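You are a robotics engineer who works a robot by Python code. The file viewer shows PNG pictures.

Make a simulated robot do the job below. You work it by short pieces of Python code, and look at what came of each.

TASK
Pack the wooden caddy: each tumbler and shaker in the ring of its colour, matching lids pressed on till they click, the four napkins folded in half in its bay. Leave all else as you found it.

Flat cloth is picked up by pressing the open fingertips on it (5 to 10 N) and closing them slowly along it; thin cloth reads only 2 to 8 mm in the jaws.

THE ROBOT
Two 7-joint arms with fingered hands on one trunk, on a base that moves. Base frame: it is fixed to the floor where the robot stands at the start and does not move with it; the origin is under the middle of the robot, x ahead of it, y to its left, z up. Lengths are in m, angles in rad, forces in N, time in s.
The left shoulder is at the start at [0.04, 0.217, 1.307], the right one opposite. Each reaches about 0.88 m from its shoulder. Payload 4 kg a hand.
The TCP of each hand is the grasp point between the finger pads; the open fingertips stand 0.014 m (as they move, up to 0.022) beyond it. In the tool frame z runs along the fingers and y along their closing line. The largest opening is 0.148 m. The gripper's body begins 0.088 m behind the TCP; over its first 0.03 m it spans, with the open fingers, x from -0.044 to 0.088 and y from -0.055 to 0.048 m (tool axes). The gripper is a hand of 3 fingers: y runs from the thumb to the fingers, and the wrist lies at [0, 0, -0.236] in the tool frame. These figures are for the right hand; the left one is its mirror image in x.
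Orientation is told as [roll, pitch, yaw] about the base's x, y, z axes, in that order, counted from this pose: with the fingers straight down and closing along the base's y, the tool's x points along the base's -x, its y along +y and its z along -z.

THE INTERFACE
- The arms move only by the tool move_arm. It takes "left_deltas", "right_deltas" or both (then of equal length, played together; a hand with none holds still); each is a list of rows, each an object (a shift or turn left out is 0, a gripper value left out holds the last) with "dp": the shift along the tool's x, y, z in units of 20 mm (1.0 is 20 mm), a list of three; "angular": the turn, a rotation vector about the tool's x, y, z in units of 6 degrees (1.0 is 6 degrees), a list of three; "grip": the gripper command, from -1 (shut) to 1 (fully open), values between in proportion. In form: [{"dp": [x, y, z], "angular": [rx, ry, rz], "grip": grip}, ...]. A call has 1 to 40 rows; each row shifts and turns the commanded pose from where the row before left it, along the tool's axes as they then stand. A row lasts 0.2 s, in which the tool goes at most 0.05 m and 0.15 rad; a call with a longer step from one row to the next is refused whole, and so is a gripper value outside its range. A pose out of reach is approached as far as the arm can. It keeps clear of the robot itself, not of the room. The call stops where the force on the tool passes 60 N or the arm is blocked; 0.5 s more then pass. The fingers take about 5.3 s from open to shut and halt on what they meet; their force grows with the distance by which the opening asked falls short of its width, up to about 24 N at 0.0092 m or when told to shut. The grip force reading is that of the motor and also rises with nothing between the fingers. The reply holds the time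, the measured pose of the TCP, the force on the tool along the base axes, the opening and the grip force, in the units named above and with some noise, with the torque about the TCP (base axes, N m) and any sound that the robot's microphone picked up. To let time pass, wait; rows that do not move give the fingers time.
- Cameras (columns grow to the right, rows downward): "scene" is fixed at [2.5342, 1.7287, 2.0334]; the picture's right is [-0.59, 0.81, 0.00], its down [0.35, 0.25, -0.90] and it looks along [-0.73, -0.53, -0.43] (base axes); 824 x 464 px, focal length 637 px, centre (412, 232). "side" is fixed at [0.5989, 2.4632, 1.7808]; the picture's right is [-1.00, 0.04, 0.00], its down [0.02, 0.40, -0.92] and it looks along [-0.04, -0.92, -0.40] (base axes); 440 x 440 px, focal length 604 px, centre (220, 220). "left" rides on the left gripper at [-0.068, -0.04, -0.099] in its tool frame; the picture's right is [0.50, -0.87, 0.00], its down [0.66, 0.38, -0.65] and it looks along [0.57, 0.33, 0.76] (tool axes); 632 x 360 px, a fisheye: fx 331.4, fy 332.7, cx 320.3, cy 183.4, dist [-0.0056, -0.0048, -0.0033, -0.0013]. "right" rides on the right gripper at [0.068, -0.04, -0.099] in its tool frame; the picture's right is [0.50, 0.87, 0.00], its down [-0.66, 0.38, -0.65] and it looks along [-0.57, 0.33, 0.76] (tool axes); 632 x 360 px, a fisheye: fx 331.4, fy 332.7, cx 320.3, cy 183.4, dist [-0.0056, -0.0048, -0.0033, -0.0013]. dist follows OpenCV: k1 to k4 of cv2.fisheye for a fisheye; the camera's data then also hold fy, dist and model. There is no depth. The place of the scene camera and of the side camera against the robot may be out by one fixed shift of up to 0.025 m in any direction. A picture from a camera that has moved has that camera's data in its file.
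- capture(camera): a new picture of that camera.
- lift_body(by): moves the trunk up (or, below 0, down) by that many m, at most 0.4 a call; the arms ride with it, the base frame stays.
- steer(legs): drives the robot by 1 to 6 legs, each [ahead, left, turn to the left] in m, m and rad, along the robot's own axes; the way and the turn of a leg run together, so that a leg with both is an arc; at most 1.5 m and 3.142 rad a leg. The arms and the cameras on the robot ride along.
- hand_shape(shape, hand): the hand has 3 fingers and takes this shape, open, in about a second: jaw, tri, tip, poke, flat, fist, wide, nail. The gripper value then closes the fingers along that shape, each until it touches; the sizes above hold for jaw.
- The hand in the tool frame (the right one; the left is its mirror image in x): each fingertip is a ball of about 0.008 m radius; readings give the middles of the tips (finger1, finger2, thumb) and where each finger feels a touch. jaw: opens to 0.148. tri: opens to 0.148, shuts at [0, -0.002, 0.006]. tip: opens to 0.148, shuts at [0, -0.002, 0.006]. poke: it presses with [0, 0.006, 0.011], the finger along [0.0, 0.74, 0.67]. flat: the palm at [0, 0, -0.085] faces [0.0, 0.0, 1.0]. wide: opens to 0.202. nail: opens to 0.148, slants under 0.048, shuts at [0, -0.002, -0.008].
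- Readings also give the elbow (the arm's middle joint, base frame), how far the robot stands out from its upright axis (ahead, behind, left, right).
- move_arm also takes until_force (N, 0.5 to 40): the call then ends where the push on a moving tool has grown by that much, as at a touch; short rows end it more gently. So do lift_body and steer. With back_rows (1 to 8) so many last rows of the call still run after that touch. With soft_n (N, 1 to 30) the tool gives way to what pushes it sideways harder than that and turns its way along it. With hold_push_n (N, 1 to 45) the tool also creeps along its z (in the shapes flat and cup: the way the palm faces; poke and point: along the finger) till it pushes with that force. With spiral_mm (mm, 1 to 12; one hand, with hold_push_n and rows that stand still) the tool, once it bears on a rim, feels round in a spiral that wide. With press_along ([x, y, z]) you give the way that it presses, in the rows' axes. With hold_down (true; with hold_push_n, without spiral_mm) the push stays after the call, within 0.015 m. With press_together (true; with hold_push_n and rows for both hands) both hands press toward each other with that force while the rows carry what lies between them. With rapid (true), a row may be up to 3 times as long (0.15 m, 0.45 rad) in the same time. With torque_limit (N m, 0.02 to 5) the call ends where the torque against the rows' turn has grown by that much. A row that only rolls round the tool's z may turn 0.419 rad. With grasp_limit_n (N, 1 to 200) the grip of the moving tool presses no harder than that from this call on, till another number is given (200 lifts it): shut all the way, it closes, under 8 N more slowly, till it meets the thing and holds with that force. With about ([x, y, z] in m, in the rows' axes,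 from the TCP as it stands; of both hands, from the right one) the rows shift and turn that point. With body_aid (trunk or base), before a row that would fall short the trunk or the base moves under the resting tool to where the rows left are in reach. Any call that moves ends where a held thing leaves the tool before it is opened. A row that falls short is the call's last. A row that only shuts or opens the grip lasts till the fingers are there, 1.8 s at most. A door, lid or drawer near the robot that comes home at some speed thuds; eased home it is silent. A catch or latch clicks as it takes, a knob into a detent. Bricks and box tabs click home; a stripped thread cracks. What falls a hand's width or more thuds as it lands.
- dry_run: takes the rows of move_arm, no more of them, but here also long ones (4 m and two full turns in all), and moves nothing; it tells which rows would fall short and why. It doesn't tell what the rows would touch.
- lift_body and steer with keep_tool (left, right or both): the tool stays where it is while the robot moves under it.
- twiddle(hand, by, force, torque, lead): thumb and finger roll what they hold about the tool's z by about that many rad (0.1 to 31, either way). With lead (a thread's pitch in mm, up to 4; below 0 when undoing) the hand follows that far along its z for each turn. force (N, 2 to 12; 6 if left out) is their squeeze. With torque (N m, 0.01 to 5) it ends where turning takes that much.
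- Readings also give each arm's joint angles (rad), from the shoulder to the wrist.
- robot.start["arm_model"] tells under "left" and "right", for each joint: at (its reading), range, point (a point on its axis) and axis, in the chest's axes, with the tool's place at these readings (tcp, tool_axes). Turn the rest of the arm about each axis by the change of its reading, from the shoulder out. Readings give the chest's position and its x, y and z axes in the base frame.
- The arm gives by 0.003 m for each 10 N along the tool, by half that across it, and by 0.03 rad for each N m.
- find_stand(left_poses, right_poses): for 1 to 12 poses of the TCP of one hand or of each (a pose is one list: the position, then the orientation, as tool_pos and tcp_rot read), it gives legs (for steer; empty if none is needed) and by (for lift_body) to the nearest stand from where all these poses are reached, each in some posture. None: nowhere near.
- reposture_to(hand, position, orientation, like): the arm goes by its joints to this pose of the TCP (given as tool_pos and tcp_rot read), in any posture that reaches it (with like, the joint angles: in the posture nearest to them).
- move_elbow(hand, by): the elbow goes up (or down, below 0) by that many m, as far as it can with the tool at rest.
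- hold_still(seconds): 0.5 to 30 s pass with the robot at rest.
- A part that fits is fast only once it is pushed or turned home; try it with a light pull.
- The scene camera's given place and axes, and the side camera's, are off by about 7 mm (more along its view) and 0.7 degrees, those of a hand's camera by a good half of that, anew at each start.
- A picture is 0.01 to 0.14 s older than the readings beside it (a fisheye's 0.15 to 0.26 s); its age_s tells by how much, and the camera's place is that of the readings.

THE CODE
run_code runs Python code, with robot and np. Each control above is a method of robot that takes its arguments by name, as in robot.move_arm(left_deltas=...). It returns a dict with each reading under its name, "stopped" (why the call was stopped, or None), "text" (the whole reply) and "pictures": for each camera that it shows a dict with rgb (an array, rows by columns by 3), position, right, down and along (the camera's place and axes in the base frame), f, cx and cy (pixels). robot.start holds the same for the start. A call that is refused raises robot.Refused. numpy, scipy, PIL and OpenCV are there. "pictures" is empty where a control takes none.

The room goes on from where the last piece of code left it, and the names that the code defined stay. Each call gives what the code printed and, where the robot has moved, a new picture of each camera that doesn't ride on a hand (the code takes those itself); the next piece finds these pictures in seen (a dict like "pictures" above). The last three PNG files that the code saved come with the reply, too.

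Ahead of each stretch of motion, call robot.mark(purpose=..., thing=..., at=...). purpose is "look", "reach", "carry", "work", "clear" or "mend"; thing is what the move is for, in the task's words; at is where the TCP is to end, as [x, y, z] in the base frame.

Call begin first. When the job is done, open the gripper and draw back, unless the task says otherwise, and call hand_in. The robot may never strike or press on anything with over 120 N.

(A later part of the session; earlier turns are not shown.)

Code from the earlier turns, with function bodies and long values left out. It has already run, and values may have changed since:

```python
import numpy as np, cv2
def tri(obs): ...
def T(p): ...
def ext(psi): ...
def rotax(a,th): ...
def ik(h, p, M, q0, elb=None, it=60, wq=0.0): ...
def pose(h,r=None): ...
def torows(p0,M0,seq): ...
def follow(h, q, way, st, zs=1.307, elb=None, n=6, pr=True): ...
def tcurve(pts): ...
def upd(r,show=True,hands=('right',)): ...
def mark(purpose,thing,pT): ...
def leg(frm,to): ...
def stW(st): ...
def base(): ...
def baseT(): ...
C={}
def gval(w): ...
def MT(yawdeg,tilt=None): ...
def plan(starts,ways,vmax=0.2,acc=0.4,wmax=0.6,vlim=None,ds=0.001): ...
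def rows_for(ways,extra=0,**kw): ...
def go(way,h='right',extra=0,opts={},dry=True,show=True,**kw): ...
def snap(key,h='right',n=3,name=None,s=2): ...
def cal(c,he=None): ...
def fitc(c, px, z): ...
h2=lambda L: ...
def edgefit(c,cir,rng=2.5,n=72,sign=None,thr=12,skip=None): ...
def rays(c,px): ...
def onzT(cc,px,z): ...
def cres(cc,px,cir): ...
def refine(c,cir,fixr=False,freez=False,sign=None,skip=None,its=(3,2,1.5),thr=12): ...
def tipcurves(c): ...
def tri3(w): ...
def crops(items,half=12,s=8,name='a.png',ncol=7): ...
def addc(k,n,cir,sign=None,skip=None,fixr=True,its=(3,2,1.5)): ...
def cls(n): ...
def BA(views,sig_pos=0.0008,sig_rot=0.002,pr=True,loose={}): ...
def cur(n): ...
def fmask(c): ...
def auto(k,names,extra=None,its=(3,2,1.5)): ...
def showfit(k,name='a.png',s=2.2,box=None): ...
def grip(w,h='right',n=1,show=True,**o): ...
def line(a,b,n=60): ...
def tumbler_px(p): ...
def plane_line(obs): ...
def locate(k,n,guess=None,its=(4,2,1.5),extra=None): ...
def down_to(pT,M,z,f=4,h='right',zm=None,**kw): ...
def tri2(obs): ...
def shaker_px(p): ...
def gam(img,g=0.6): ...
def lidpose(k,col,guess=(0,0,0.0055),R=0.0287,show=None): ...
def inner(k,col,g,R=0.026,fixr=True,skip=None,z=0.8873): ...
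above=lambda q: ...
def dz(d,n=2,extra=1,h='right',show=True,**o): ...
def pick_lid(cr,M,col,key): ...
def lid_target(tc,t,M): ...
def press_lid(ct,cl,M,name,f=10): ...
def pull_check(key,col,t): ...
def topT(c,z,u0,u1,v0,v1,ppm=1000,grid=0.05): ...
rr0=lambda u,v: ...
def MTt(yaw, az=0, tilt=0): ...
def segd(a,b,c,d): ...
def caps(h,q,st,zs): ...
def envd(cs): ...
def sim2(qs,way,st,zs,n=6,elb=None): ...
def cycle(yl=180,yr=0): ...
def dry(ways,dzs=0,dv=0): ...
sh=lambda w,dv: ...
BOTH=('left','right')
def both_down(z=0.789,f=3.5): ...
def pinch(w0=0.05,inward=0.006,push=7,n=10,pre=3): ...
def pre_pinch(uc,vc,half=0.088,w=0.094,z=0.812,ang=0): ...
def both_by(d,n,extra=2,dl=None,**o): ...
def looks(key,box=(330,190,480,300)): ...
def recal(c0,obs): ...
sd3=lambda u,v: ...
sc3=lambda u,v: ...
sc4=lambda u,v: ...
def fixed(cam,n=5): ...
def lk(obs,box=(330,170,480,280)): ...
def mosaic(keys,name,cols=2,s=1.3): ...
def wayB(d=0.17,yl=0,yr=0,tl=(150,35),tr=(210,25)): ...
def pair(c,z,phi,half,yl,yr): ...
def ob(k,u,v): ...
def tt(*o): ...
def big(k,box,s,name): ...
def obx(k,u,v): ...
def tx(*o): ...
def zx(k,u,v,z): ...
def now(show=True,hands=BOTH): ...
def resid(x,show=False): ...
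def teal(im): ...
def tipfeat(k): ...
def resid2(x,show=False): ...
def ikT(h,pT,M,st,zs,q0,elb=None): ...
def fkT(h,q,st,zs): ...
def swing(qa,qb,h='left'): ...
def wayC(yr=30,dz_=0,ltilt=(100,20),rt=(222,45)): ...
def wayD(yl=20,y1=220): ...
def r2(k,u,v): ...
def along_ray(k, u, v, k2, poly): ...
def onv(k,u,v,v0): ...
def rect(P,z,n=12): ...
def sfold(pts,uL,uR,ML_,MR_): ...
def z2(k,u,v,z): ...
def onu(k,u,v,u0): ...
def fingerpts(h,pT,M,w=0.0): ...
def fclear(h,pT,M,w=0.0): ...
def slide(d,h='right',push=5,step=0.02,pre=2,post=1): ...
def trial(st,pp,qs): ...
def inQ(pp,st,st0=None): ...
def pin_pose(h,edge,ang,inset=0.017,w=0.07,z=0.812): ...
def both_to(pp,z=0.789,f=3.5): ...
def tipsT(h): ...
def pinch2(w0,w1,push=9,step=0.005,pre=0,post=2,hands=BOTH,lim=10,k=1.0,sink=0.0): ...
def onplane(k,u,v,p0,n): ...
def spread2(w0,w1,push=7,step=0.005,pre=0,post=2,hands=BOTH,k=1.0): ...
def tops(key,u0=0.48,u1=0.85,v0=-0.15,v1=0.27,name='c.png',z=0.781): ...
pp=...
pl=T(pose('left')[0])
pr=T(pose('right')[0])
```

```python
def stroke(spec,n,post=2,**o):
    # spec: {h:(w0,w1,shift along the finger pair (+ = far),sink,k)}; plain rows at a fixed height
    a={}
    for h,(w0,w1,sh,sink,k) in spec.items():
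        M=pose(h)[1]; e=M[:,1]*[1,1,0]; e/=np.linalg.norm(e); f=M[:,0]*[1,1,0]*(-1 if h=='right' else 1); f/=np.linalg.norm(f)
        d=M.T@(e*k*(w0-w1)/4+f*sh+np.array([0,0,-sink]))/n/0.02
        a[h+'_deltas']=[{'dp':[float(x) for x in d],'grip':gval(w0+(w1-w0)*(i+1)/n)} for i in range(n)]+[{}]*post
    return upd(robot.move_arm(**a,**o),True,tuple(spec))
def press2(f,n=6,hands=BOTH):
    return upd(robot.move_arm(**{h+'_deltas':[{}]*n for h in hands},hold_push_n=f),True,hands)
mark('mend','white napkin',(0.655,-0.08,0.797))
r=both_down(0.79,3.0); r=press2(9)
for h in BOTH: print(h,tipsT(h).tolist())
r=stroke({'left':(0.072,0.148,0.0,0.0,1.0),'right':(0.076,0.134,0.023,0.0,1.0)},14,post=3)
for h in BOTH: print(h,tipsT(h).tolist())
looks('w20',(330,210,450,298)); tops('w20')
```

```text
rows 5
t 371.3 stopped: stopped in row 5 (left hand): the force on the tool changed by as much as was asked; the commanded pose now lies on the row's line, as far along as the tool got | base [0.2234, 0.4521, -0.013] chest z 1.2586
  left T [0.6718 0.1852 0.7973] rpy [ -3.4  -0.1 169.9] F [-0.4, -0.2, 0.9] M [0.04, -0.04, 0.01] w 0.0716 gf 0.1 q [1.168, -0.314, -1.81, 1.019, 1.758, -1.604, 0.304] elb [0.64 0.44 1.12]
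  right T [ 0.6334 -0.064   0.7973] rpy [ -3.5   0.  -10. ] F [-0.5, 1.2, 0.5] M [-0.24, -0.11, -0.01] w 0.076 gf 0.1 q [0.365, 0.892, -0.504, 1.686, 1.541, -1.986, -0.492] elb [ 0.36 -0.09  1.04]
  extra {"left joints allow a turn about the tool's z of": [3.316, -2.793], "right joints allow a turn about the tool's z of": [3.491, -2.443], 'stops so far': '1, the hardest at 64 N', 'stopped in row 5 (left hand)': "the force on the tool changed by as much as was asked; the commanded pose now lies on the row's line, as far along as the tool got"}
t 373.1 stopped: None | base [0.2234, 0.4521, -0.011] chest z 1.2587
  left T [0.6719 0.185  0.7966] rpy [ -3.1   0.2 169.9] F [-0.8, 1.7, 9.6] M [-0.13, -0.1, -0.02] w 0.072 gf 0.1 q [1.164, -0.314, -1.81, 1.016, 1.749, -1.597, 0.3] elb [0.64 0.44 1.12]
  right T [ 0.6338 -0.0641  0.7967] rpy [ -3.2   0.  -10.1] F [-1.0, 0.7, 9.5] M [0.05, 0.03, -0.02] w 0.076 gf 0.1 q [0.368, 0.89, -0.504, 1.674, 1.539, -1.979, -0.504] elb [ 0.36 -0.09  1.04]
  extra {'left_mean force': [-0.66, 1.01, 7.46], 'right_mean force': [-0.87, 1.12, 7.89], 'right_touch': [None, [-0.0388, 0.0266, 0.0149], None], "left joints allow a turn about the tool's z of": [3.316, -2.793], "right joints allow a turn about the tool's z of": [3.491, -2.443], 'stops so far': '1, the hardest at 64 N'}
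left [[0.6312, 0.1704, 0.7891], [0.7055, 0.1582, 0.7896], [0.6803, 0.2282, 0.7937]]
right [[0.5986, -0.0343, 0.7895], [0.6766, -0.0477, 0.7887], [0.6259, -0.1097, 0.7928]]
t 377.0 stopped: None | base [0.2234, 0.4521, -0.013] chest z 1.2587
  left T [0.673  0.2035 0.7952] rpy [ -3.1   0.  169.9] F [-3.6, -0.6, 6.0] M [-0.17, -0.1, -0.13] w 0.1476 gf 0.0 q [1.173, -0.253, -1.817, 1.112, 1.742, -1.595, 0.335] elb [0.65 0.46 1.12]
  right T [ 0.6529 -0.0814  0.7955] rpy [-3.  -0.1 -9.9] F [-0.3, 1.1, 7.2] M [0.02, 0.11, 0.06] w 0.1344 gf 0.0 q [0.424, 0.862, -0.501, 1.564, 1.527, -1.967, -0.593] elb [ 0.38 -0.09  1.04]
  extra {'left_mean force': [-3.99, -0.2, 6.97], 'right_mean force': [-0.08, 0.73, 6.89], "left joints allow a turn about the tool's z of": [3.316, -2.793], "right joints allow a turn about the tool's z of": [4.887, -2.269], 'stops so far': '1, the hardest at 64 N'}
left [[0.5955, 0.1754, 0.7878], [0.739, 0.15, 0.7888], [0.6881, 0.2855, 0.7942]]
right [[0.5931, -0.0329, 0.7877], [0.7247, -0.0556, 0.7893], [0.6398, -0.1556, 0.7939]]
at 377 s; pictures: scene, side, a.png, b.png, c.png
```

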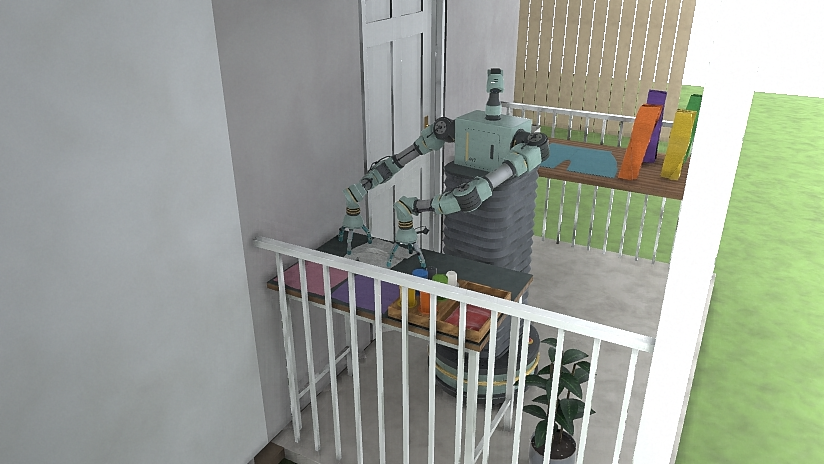

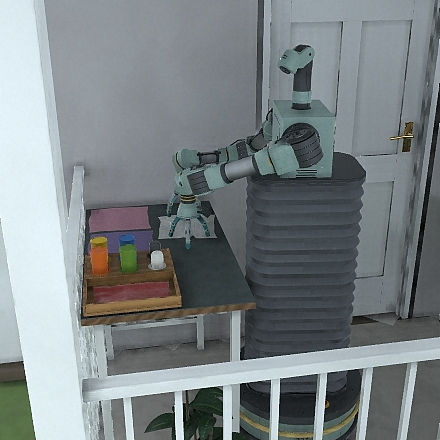

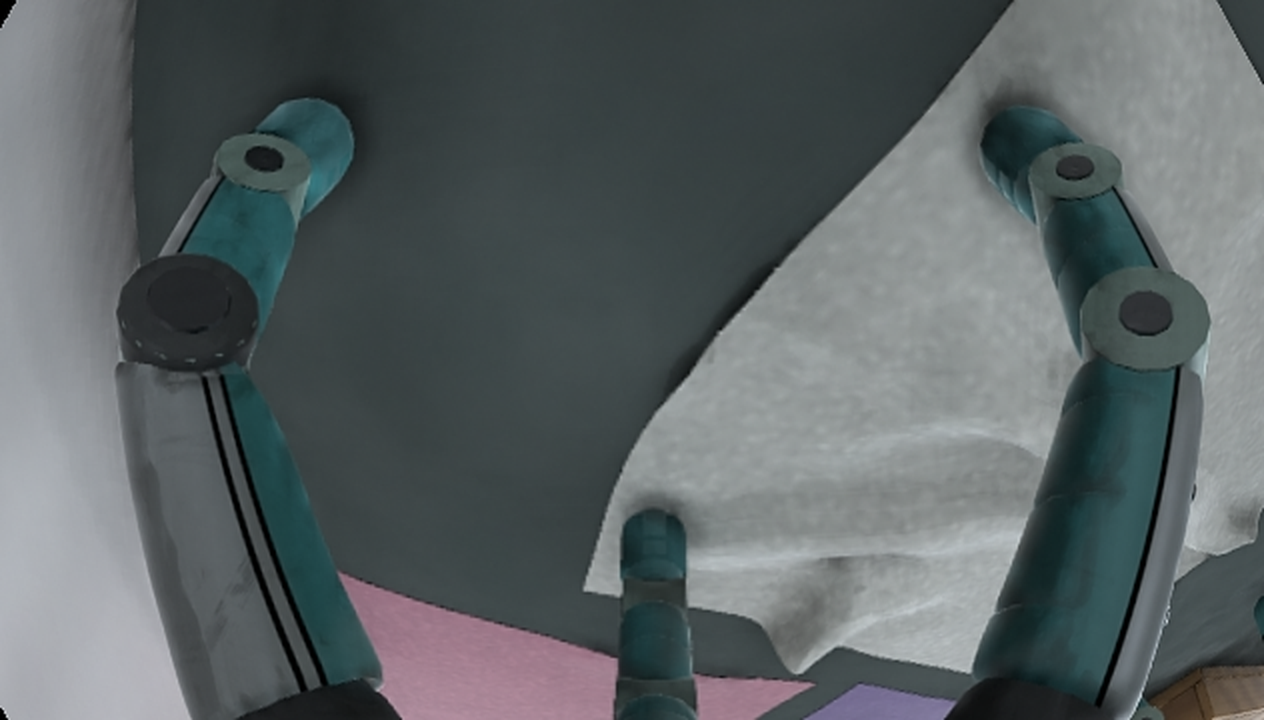

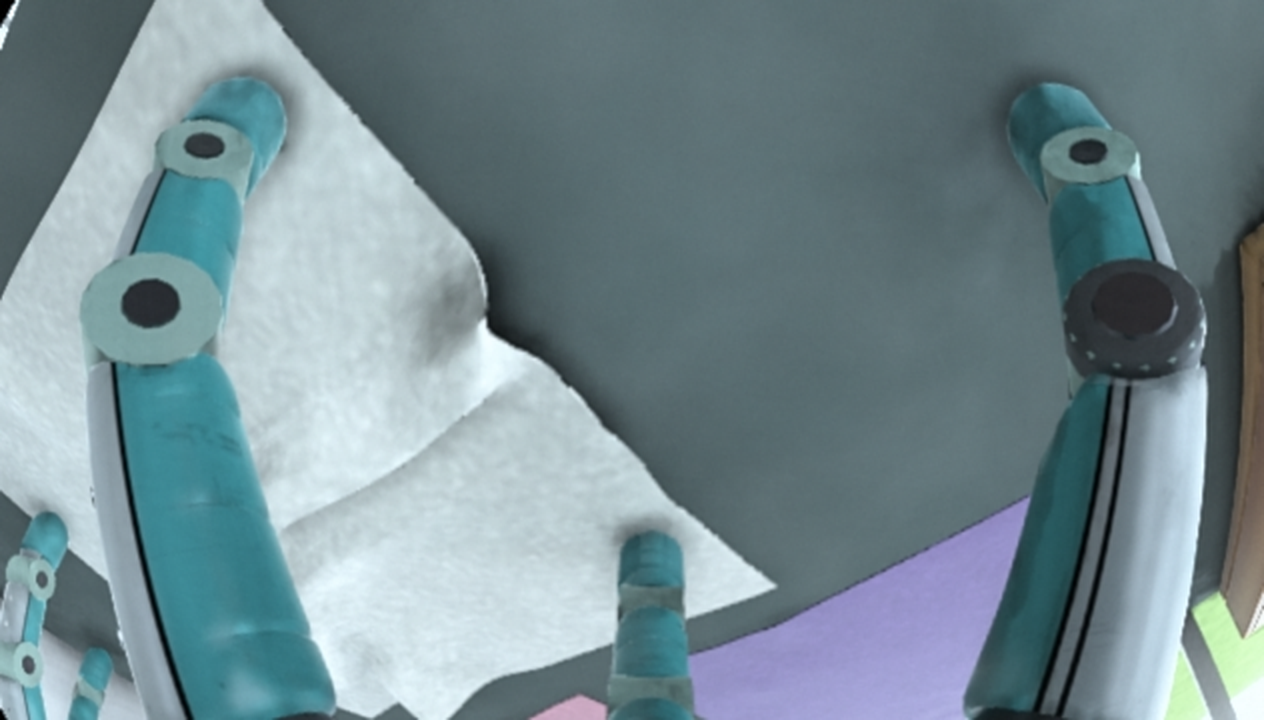

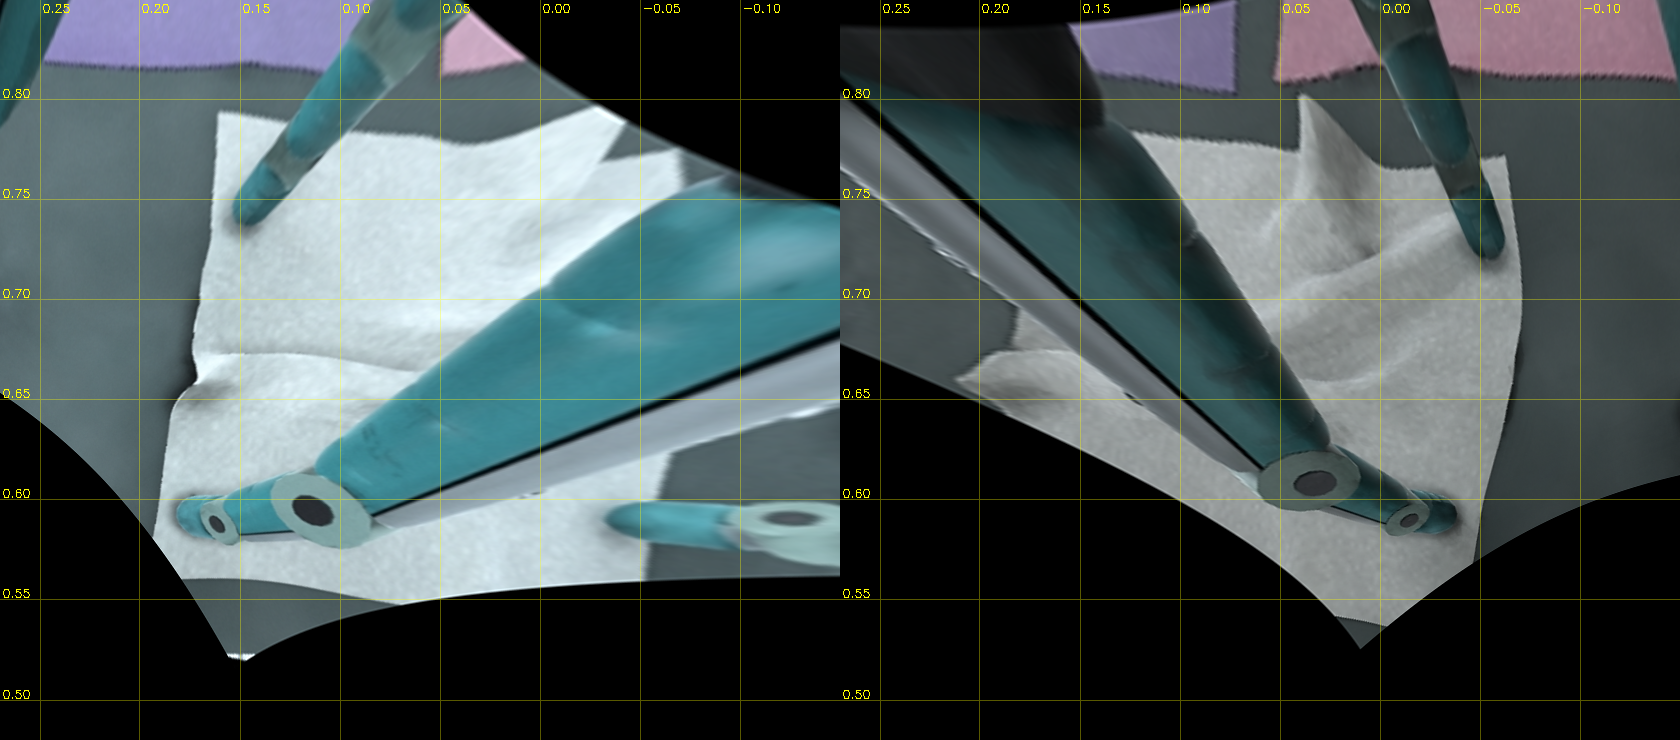

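```python
big('w20r',(280,230,500,360),7,'a.png'); big('w20l',(130,280,330,360),7,'b.png')
print(tx(('w20r',(797/2-280)*7,(672/2-230)*7),('w20l',(432/2-130)*7,(735/2-280)*7)))
for k,u,v in [('w20r',757,620),('w20r',845,648),('w20r',584,590)]: print(z2(k,u,v,0.781))
print(z2('w20l',490,682,0.781),z2('w20l',776,586,0.781))
C['w20s_']=C['w20s']; big('w20s_',(340,228,430,278),14,'c.png')
```

```text
([0.762, 0.012, 0.805], 4.0)
[0.766, 0.0, 0.781]
[0.775, 0.045, 0.781]
[0.772, -0.062, 0.781]
[0.779, 0.029, 0.781] [0.794, 0.161, 0.781]
at 377 s; pictures: a.png, b.png, c.png
```

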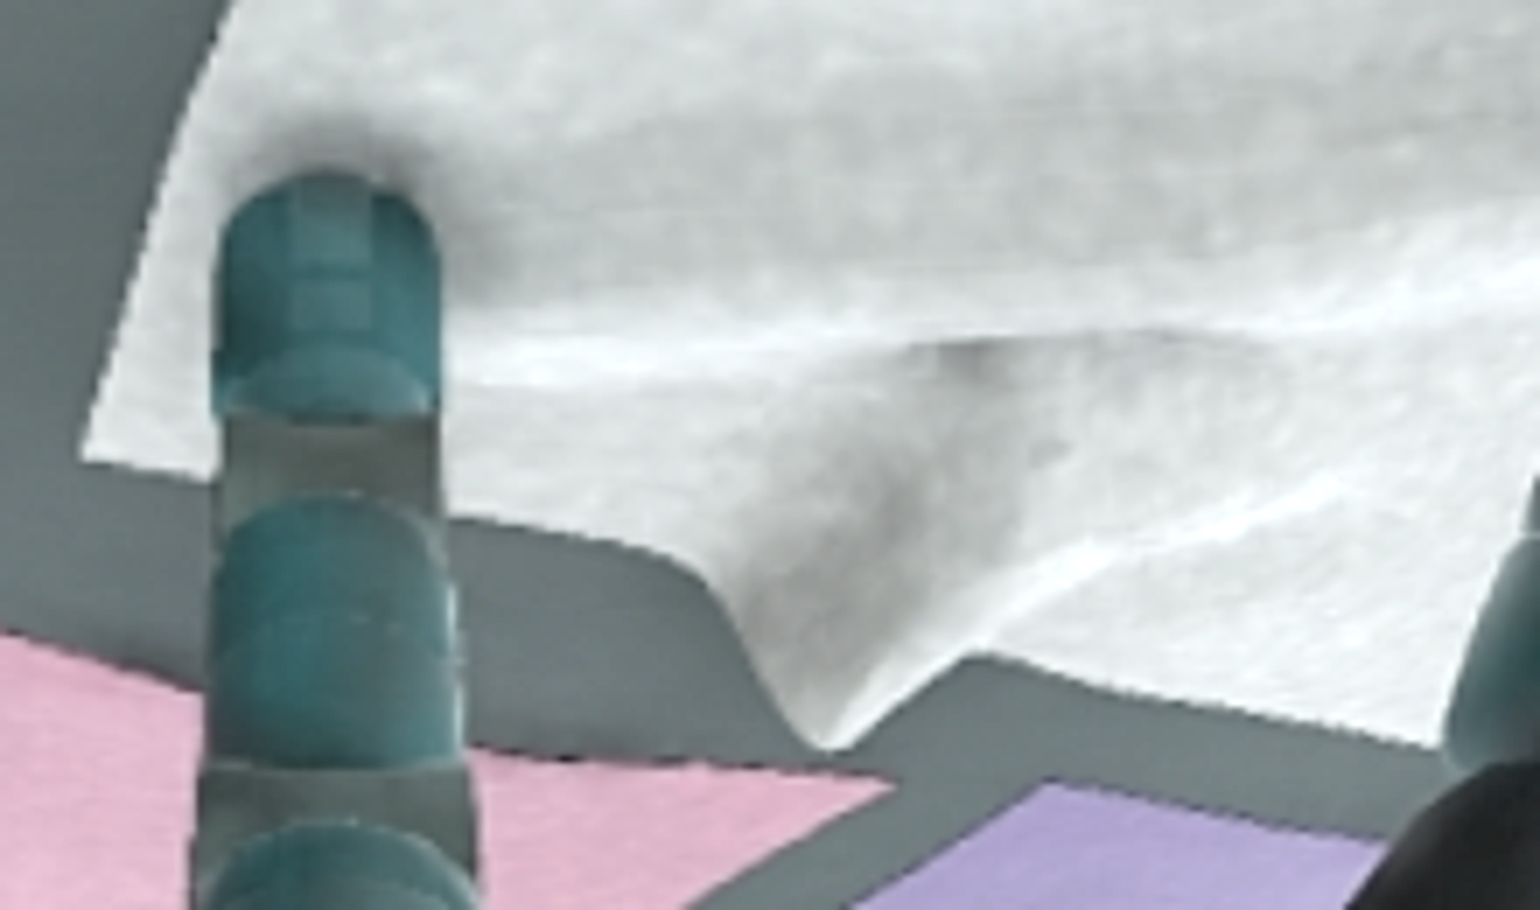

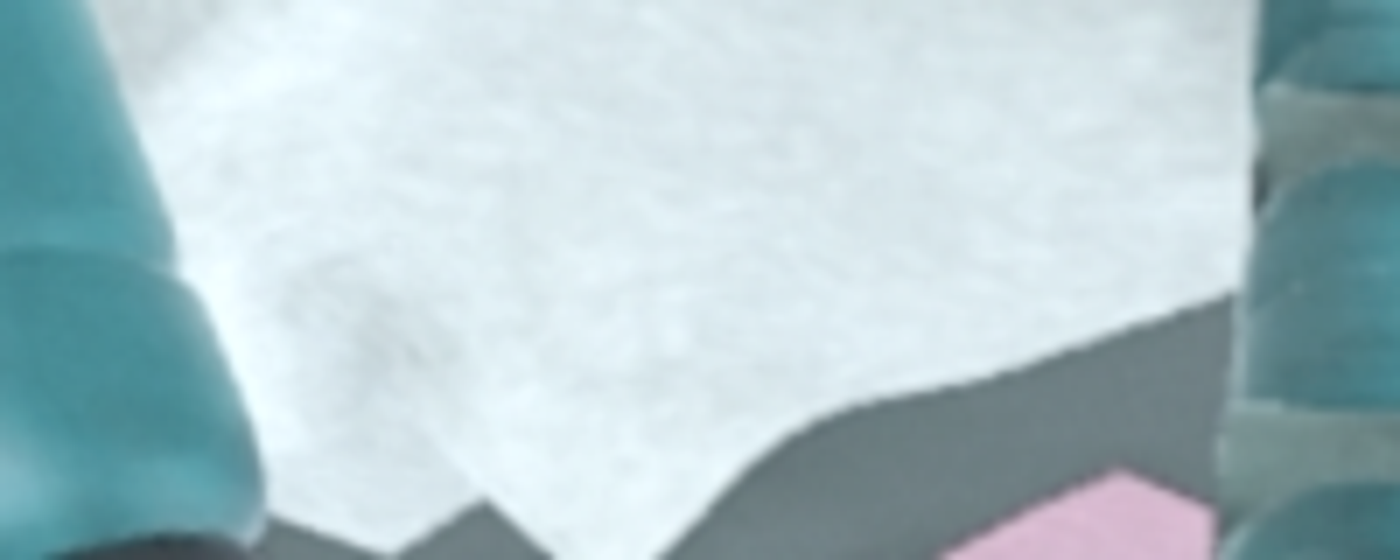

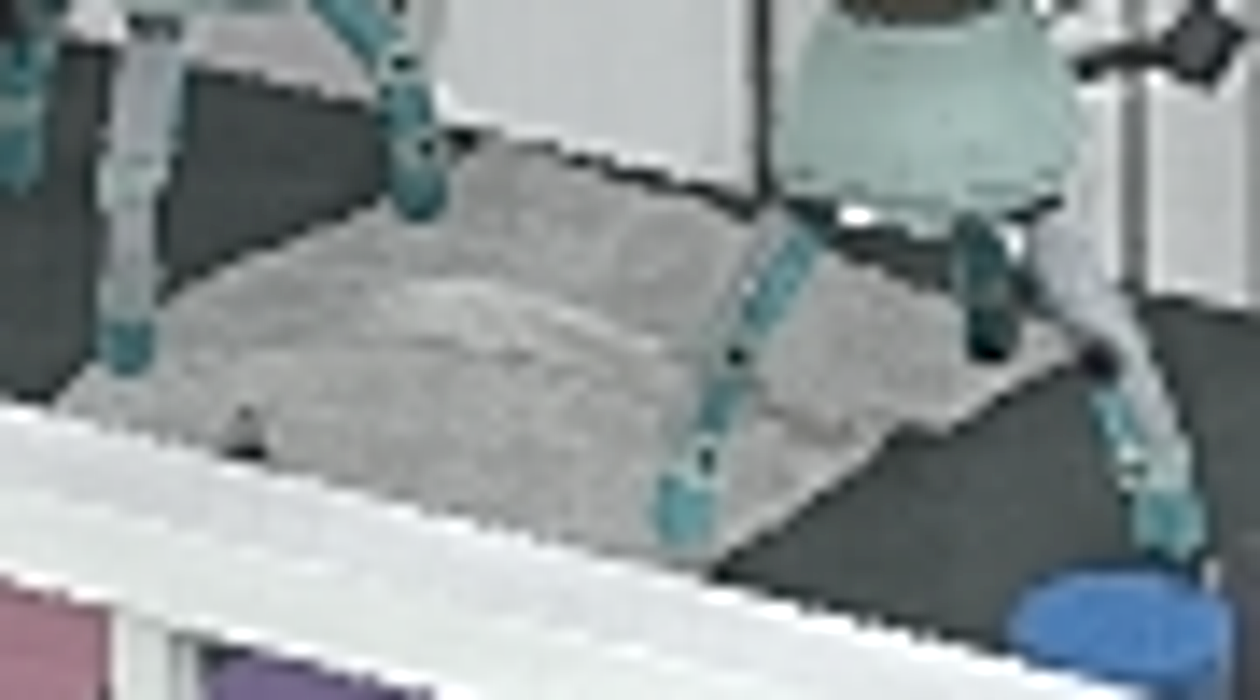

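```python
pp={'left':pin_pose('left',(0.662,0.178),-9,inset=0.015,w=0.074,z=0.822),'right':pin_pose('right',(0.642,-0.063),-9,inset=0.015,w=0.088,z=0.822)}
mark('reach','white napkin',(*pp['right'][0][:2],0.797))
pl=T(pose('left')[0]); pr=T(pose('right')[0])
r=go({'left':[(pl+[0,0,0.012],None),(pp['left'][0],pp['left'][1],0.074)],
      'right':[(pr+[0,0,0.012],None),(pp['right'][0],pp['right'][1],0.088)]},vmax=0.06,vlim=[0.06,0.015],extra=5)
for h in BOTH: print(h,tipsT(h).tolist())
looks('w21',(330,210,450,298)); tops('w21')
```

```text
rows 17
t 380.8 stopped: None | base [0.2234, 0.4521, -0.013] chest z 1.2587
  left T [0.6649 0.1863 0.8189] rpy [ -3.8  -0.1 171.2] F [0.3, 0.2, 0.3] M [-0.06, 0.03, 0.01] w 0.0736 gf 0.1 q [1.213, -0.3, -1.805, 1.105, 1.803, -1.648, 0.403] elb [0.65 0.44 1.13]
  right T [ 0.6405 -0.0745  0.8185] rpy [-4.1  0.1 -9.1] F [0.7, 0.5, -0.6] M [-0.1, 0.11, -0.05] w 0.088 gf 0.0 q [0.422, 0.922, -0.527, 1.686, 1.597, -2.028, -0.485] elb [ 0.37 -0.1   1.06]
  extra {'left_mean force': [0.22, 0.22, 0.11], 'right_mean force': [0.71, 0.48, -0.45], "left joints allow a turn about the tool's z of": [3.316, -2.618], "right joints allow a turn about the tool's z of": [3.491, -2.443], 'stops so far': '1, the hardest at 64 N'}
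left [[0.6228, 0.171, 0.8119], [0.6988, 0.1587, 0.8113], [0.6713, 0.2311, 0.8154]]
right [[0.6003, -0.0422, 0.8103], [0.6886, -0.0567, 0.8108], [0.6321, -0.1259, 0.8163]]
at 381 s; pictures: scene, side, a.png, b.png, c.png
```

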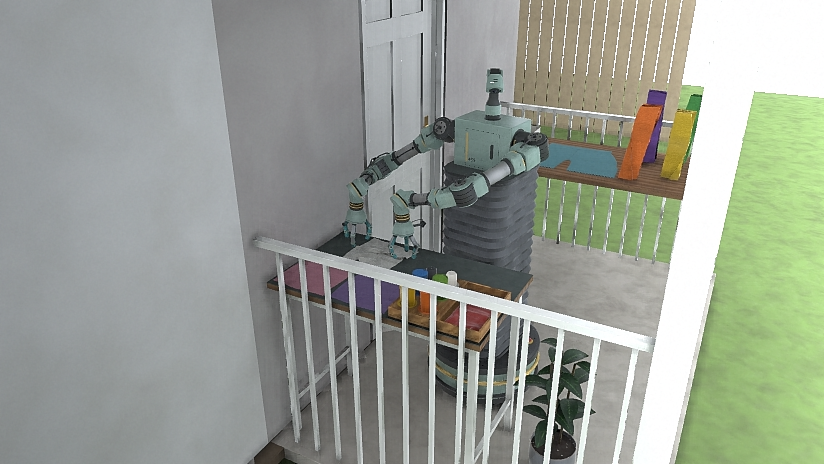

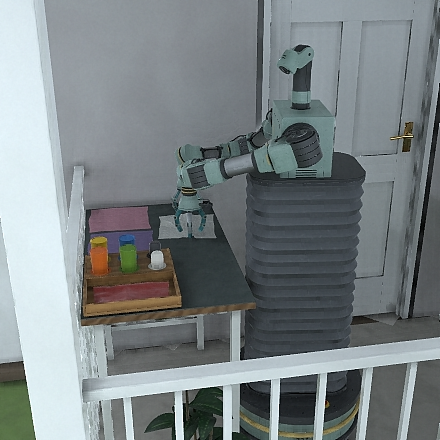

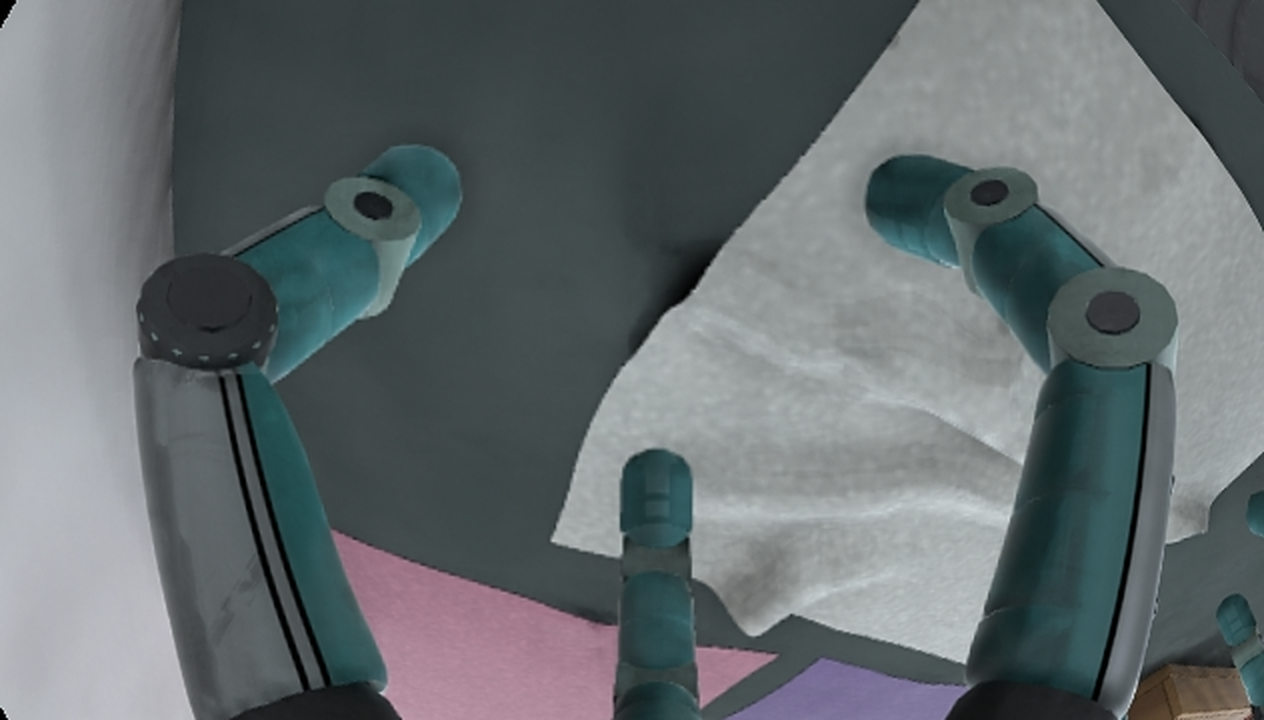

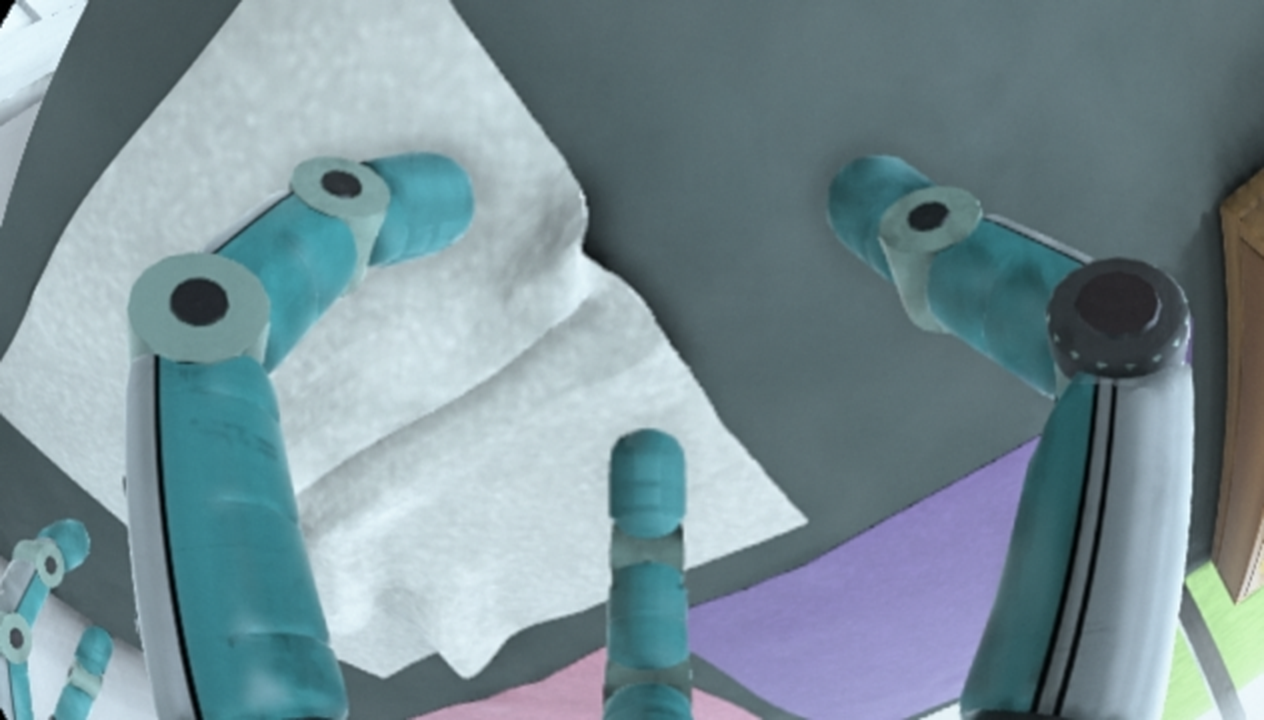

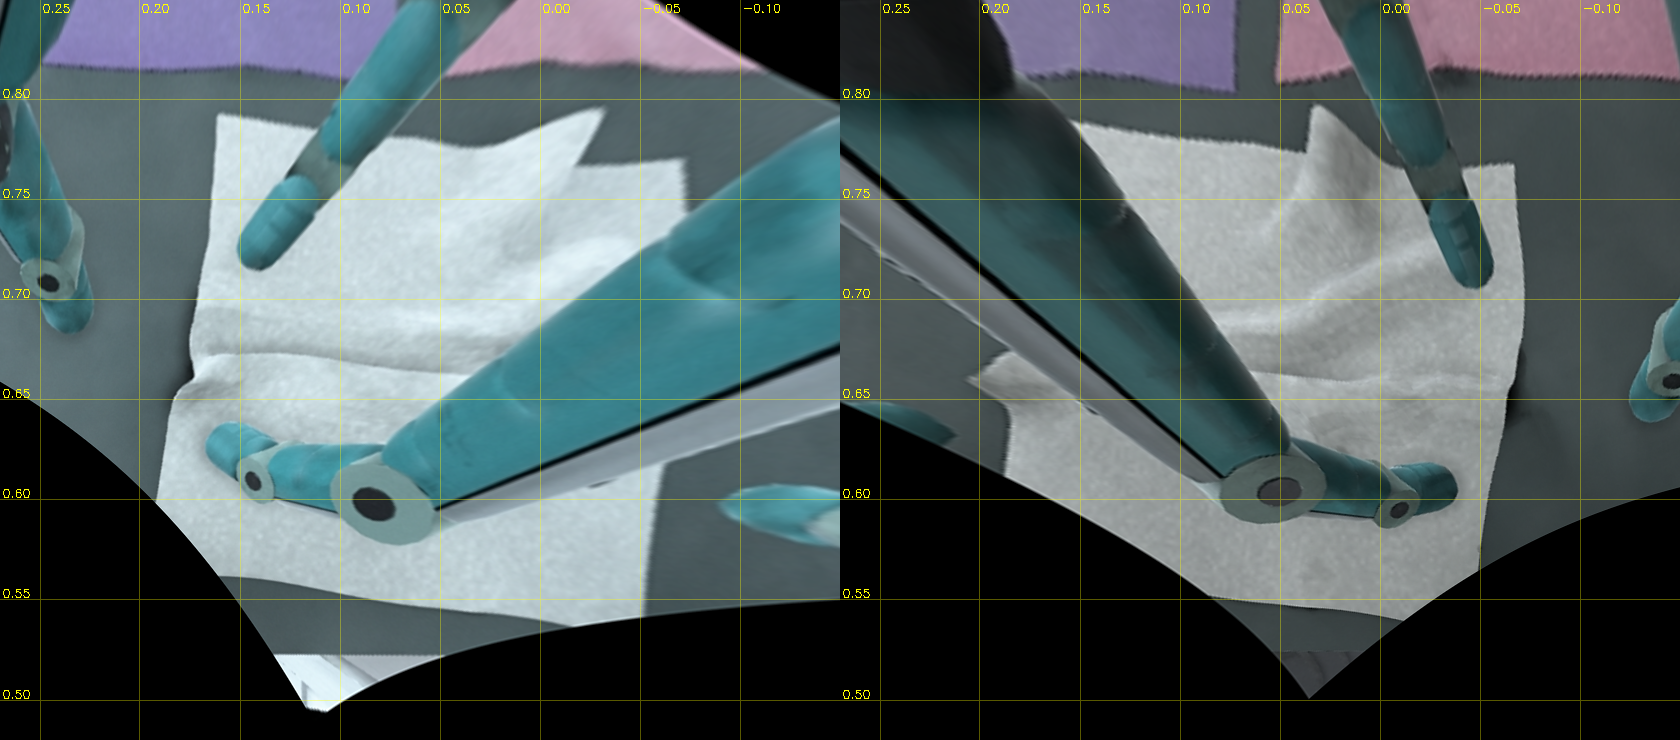

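```python
print('left apex',np.round(T(tri([r2('w21l',585,252),r2('w21r',1207,532)])[0]),3))
pp={'left':pin_pose('left',(0.6635,0.179),-10,inset=0.015,w=0.058,z=0.808),'right':pin_pose('right',(0.650,-0.064),-10,inset=0.015,w=0.067,z=0.808)}
mark('reach','white napkin',(*pp['right'][0][:2],0.797))
r=go({'left':[(pp['left'][0],pp['left'][1],0.058)],'right':[(pp['right'][0],pp['right'][1],0.067)]},vmax=0.02,extra=1)
r=both_down(0.79,3.0); r=press2(9)
for h in BOTH: print(h,tipsT(h).tolist())
mark('work','white napkin',(0.651,-0.056,0.795))
r=stroke({'left':(0.058,0.036,0.0,0.0022,1.0),'right':(0.067,0.039,0.0,0.0024,1.0)},6,post=3)
for h in BOTH: print(h,tipsT(h).tolist())
looks('w22',(330,210,450,298)); tops('w22')
```

```text
left apex [0.654 0.179 0.795]
rows 5
t 382.3 stopped: None | base [0.2234, 0.4521, -0.013] chest z 1.2587
  left T [0.6644 0.1825 0.8082] rpy [ -3.5   0.1 170.1] F [-0.3, 0.2, 0.2] M [-0.06, -0.08, 0.01] w 0.0576 gf 0.0 q [1.189, -0.316, -1.808, 1.066, 1.773, -1.628, 0.361] elb [0.64 0.44 1.12]
  right T [ 0.6488 -0.0696  0.8081] rpy [ -3.4   0.1 -10.1] F [0.1, 0.5, 0.1] M [-0.1, 0.01, -0.02] w 0.0652 gf 0.1 q [0.433, 0.887, -0.532, 1.641, 1.574, -2.009, -0.497] elb [ 0.37 -0.1   1.05]
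  extra {"left joints allow a turn about the tool's z of": [3.316, -2.618], "right joints allow a turn about the tool's z of": [3.491, -2.443], 'stops so far': '1, the hardest at 64 N'}
rows 4
t 383.8 stopped: stopped in row 4 (right hand): the force on the tool changed by as much as was asked; the commanded pose now lies on the row's line, as far along as the tool got | base [0.2234, 0.4521, -0.011] chest z 1.2586
  left T [0.6647 0.1819 0.797 ] rpy [ -3.4   0.2 170.2] F [0.0, 0.3, 2.2] M [-0.06, -0.15, 0.02] w 0.0572 gf 0.1 q [1.162, -0.323, -1.812, 1.033, 1.747, -1.611, 0.337] elb [0.64 0.43 1.12]
  right T [ 0.6489 -0.0691  0.7973] rpy [ -3.3   0.1 -10.1] F [0.8, 0.5, 0.8] M [-0.09, 0.12, -0.02] w 0.066 gf 0.1 q [0.422, 0.873, -0.532, 1.618, 1.541, -1.979, -0.527] elb [ 0.37 -0.09  1.04]
  extra {"left joints allow a turn about the tool's z of": [3.316, -2.793], "right joints allow a turn about the tool's z of": [3.491, -2.443], 'stops so far': '1, the hardest at 64 N', 'stopped in row 4 (right hand)': "the force on the tool changed by as much as was asked; the commanded pose now lies on the row's line, as far along as the tool got"}
t 385.4 stopped: None | base [0.2234, 0.4521, -0.013] chest z 1.2587
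  left T [0.6647 0.1824 0.7966] rpy [ -3.2   0.2 170.2] F [0.4, 0.2, 9.2] M [-0.2, -0.08, 0.06] w 0.0576 gf 0.0 q [1.161, -0.321, -1.81, 1.031, 1.744, -1.606, 0.332] elb [0.64 0.44 1.12]
  right T [ 0.6492 -0.0691  0.7967] rpy [ -3.   -0.1 -10. ] F [-0.1, 1.4, 8.8] M [0.0, 0.1, 0.01] w 0.066 gf 0.0 q [0.421, 0.871, -0.531, 1.609, 1.539, -1.969, -0.539] elb [ 0.37 -0.09  1.04]
  extra {'left_mean force': [0.31, 0.11, 7.07], 'left_touch': [[-0.0289, 0.0221, 0.015], None, None], 'right_mean force': [0.29, 1.48, 7.18], 'right_touch': [None, [-0.0337, 0.0246, 0.0141], None], "left joints allow a turn about the tool's z of": [3.316, -2.793], "right joints allow a turn about the tool's z of": [3.491, -2.443], 'stops so far': '1, the hardest at 64 N'}
left [[0.6299, 0.1705, 0.7893], [0.6932, 0.1594, 0.7895], [0.671, 0.2194, 0.793]]
right [[0.6176, -0.0422, 0.7893], [0.6873, -0.0547, 0.7899], [0.642, -0.1099, 0.7927]]
t 387.8 stopped: None | base [0.2234, 0.4521, -0.011] chest z 1.2588
  left T [0.6662 0.1781 0.7955] rpy [ -3.4   0.7 170.2] F [3.0, 2.7, 13.2] M [-0.11, -0.23, 0.01] w 0.036 gf 0.0 q [1.154, -0.339, -1.81, 1.0, 1.735, -1.606, 0.321] elb [0.63 0.43 1.12]
  right T [ 0.6506 -0.0643  0.7955] rpy [ -3.5  -0.1 -10.1] F [1.2, -3.3, 11.4] M [-0.06, 0.1, -0.03] w 0.0384 gf 0.0 q [0.424, 0.862, -0.539, 1.618, 1.529, -1.977, -0.518] elb [ 0.38 -0.09  1.04]
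  extra {'left_mean force': [2.21, 1.78, 11.24], 'right_mean force': [0.81, -2.06, 9.58], 'right_touch': [None, [-0.0191, 0.0174, 0.0147], None], "left joints allow a turn about the tool's z of": [3.316, -2.793], "right joints allow a turn about the tool's z of": [3.491, -2.443], 'stops so far': '1, the hardest at 64 N'}
left [[0.6435, 0.1697, 0.79], [0.6861, 0.1636, 0.791], [0.6711, 0.2032, 0.7915]]
right [[0.6323, -0.05, 0.7892], [0.6752, -0.0556, 0.789], [0.6456, -0.0924, 0.791]]
at 388 s; pictures: scene, side, a.png, b.png, c.png
```

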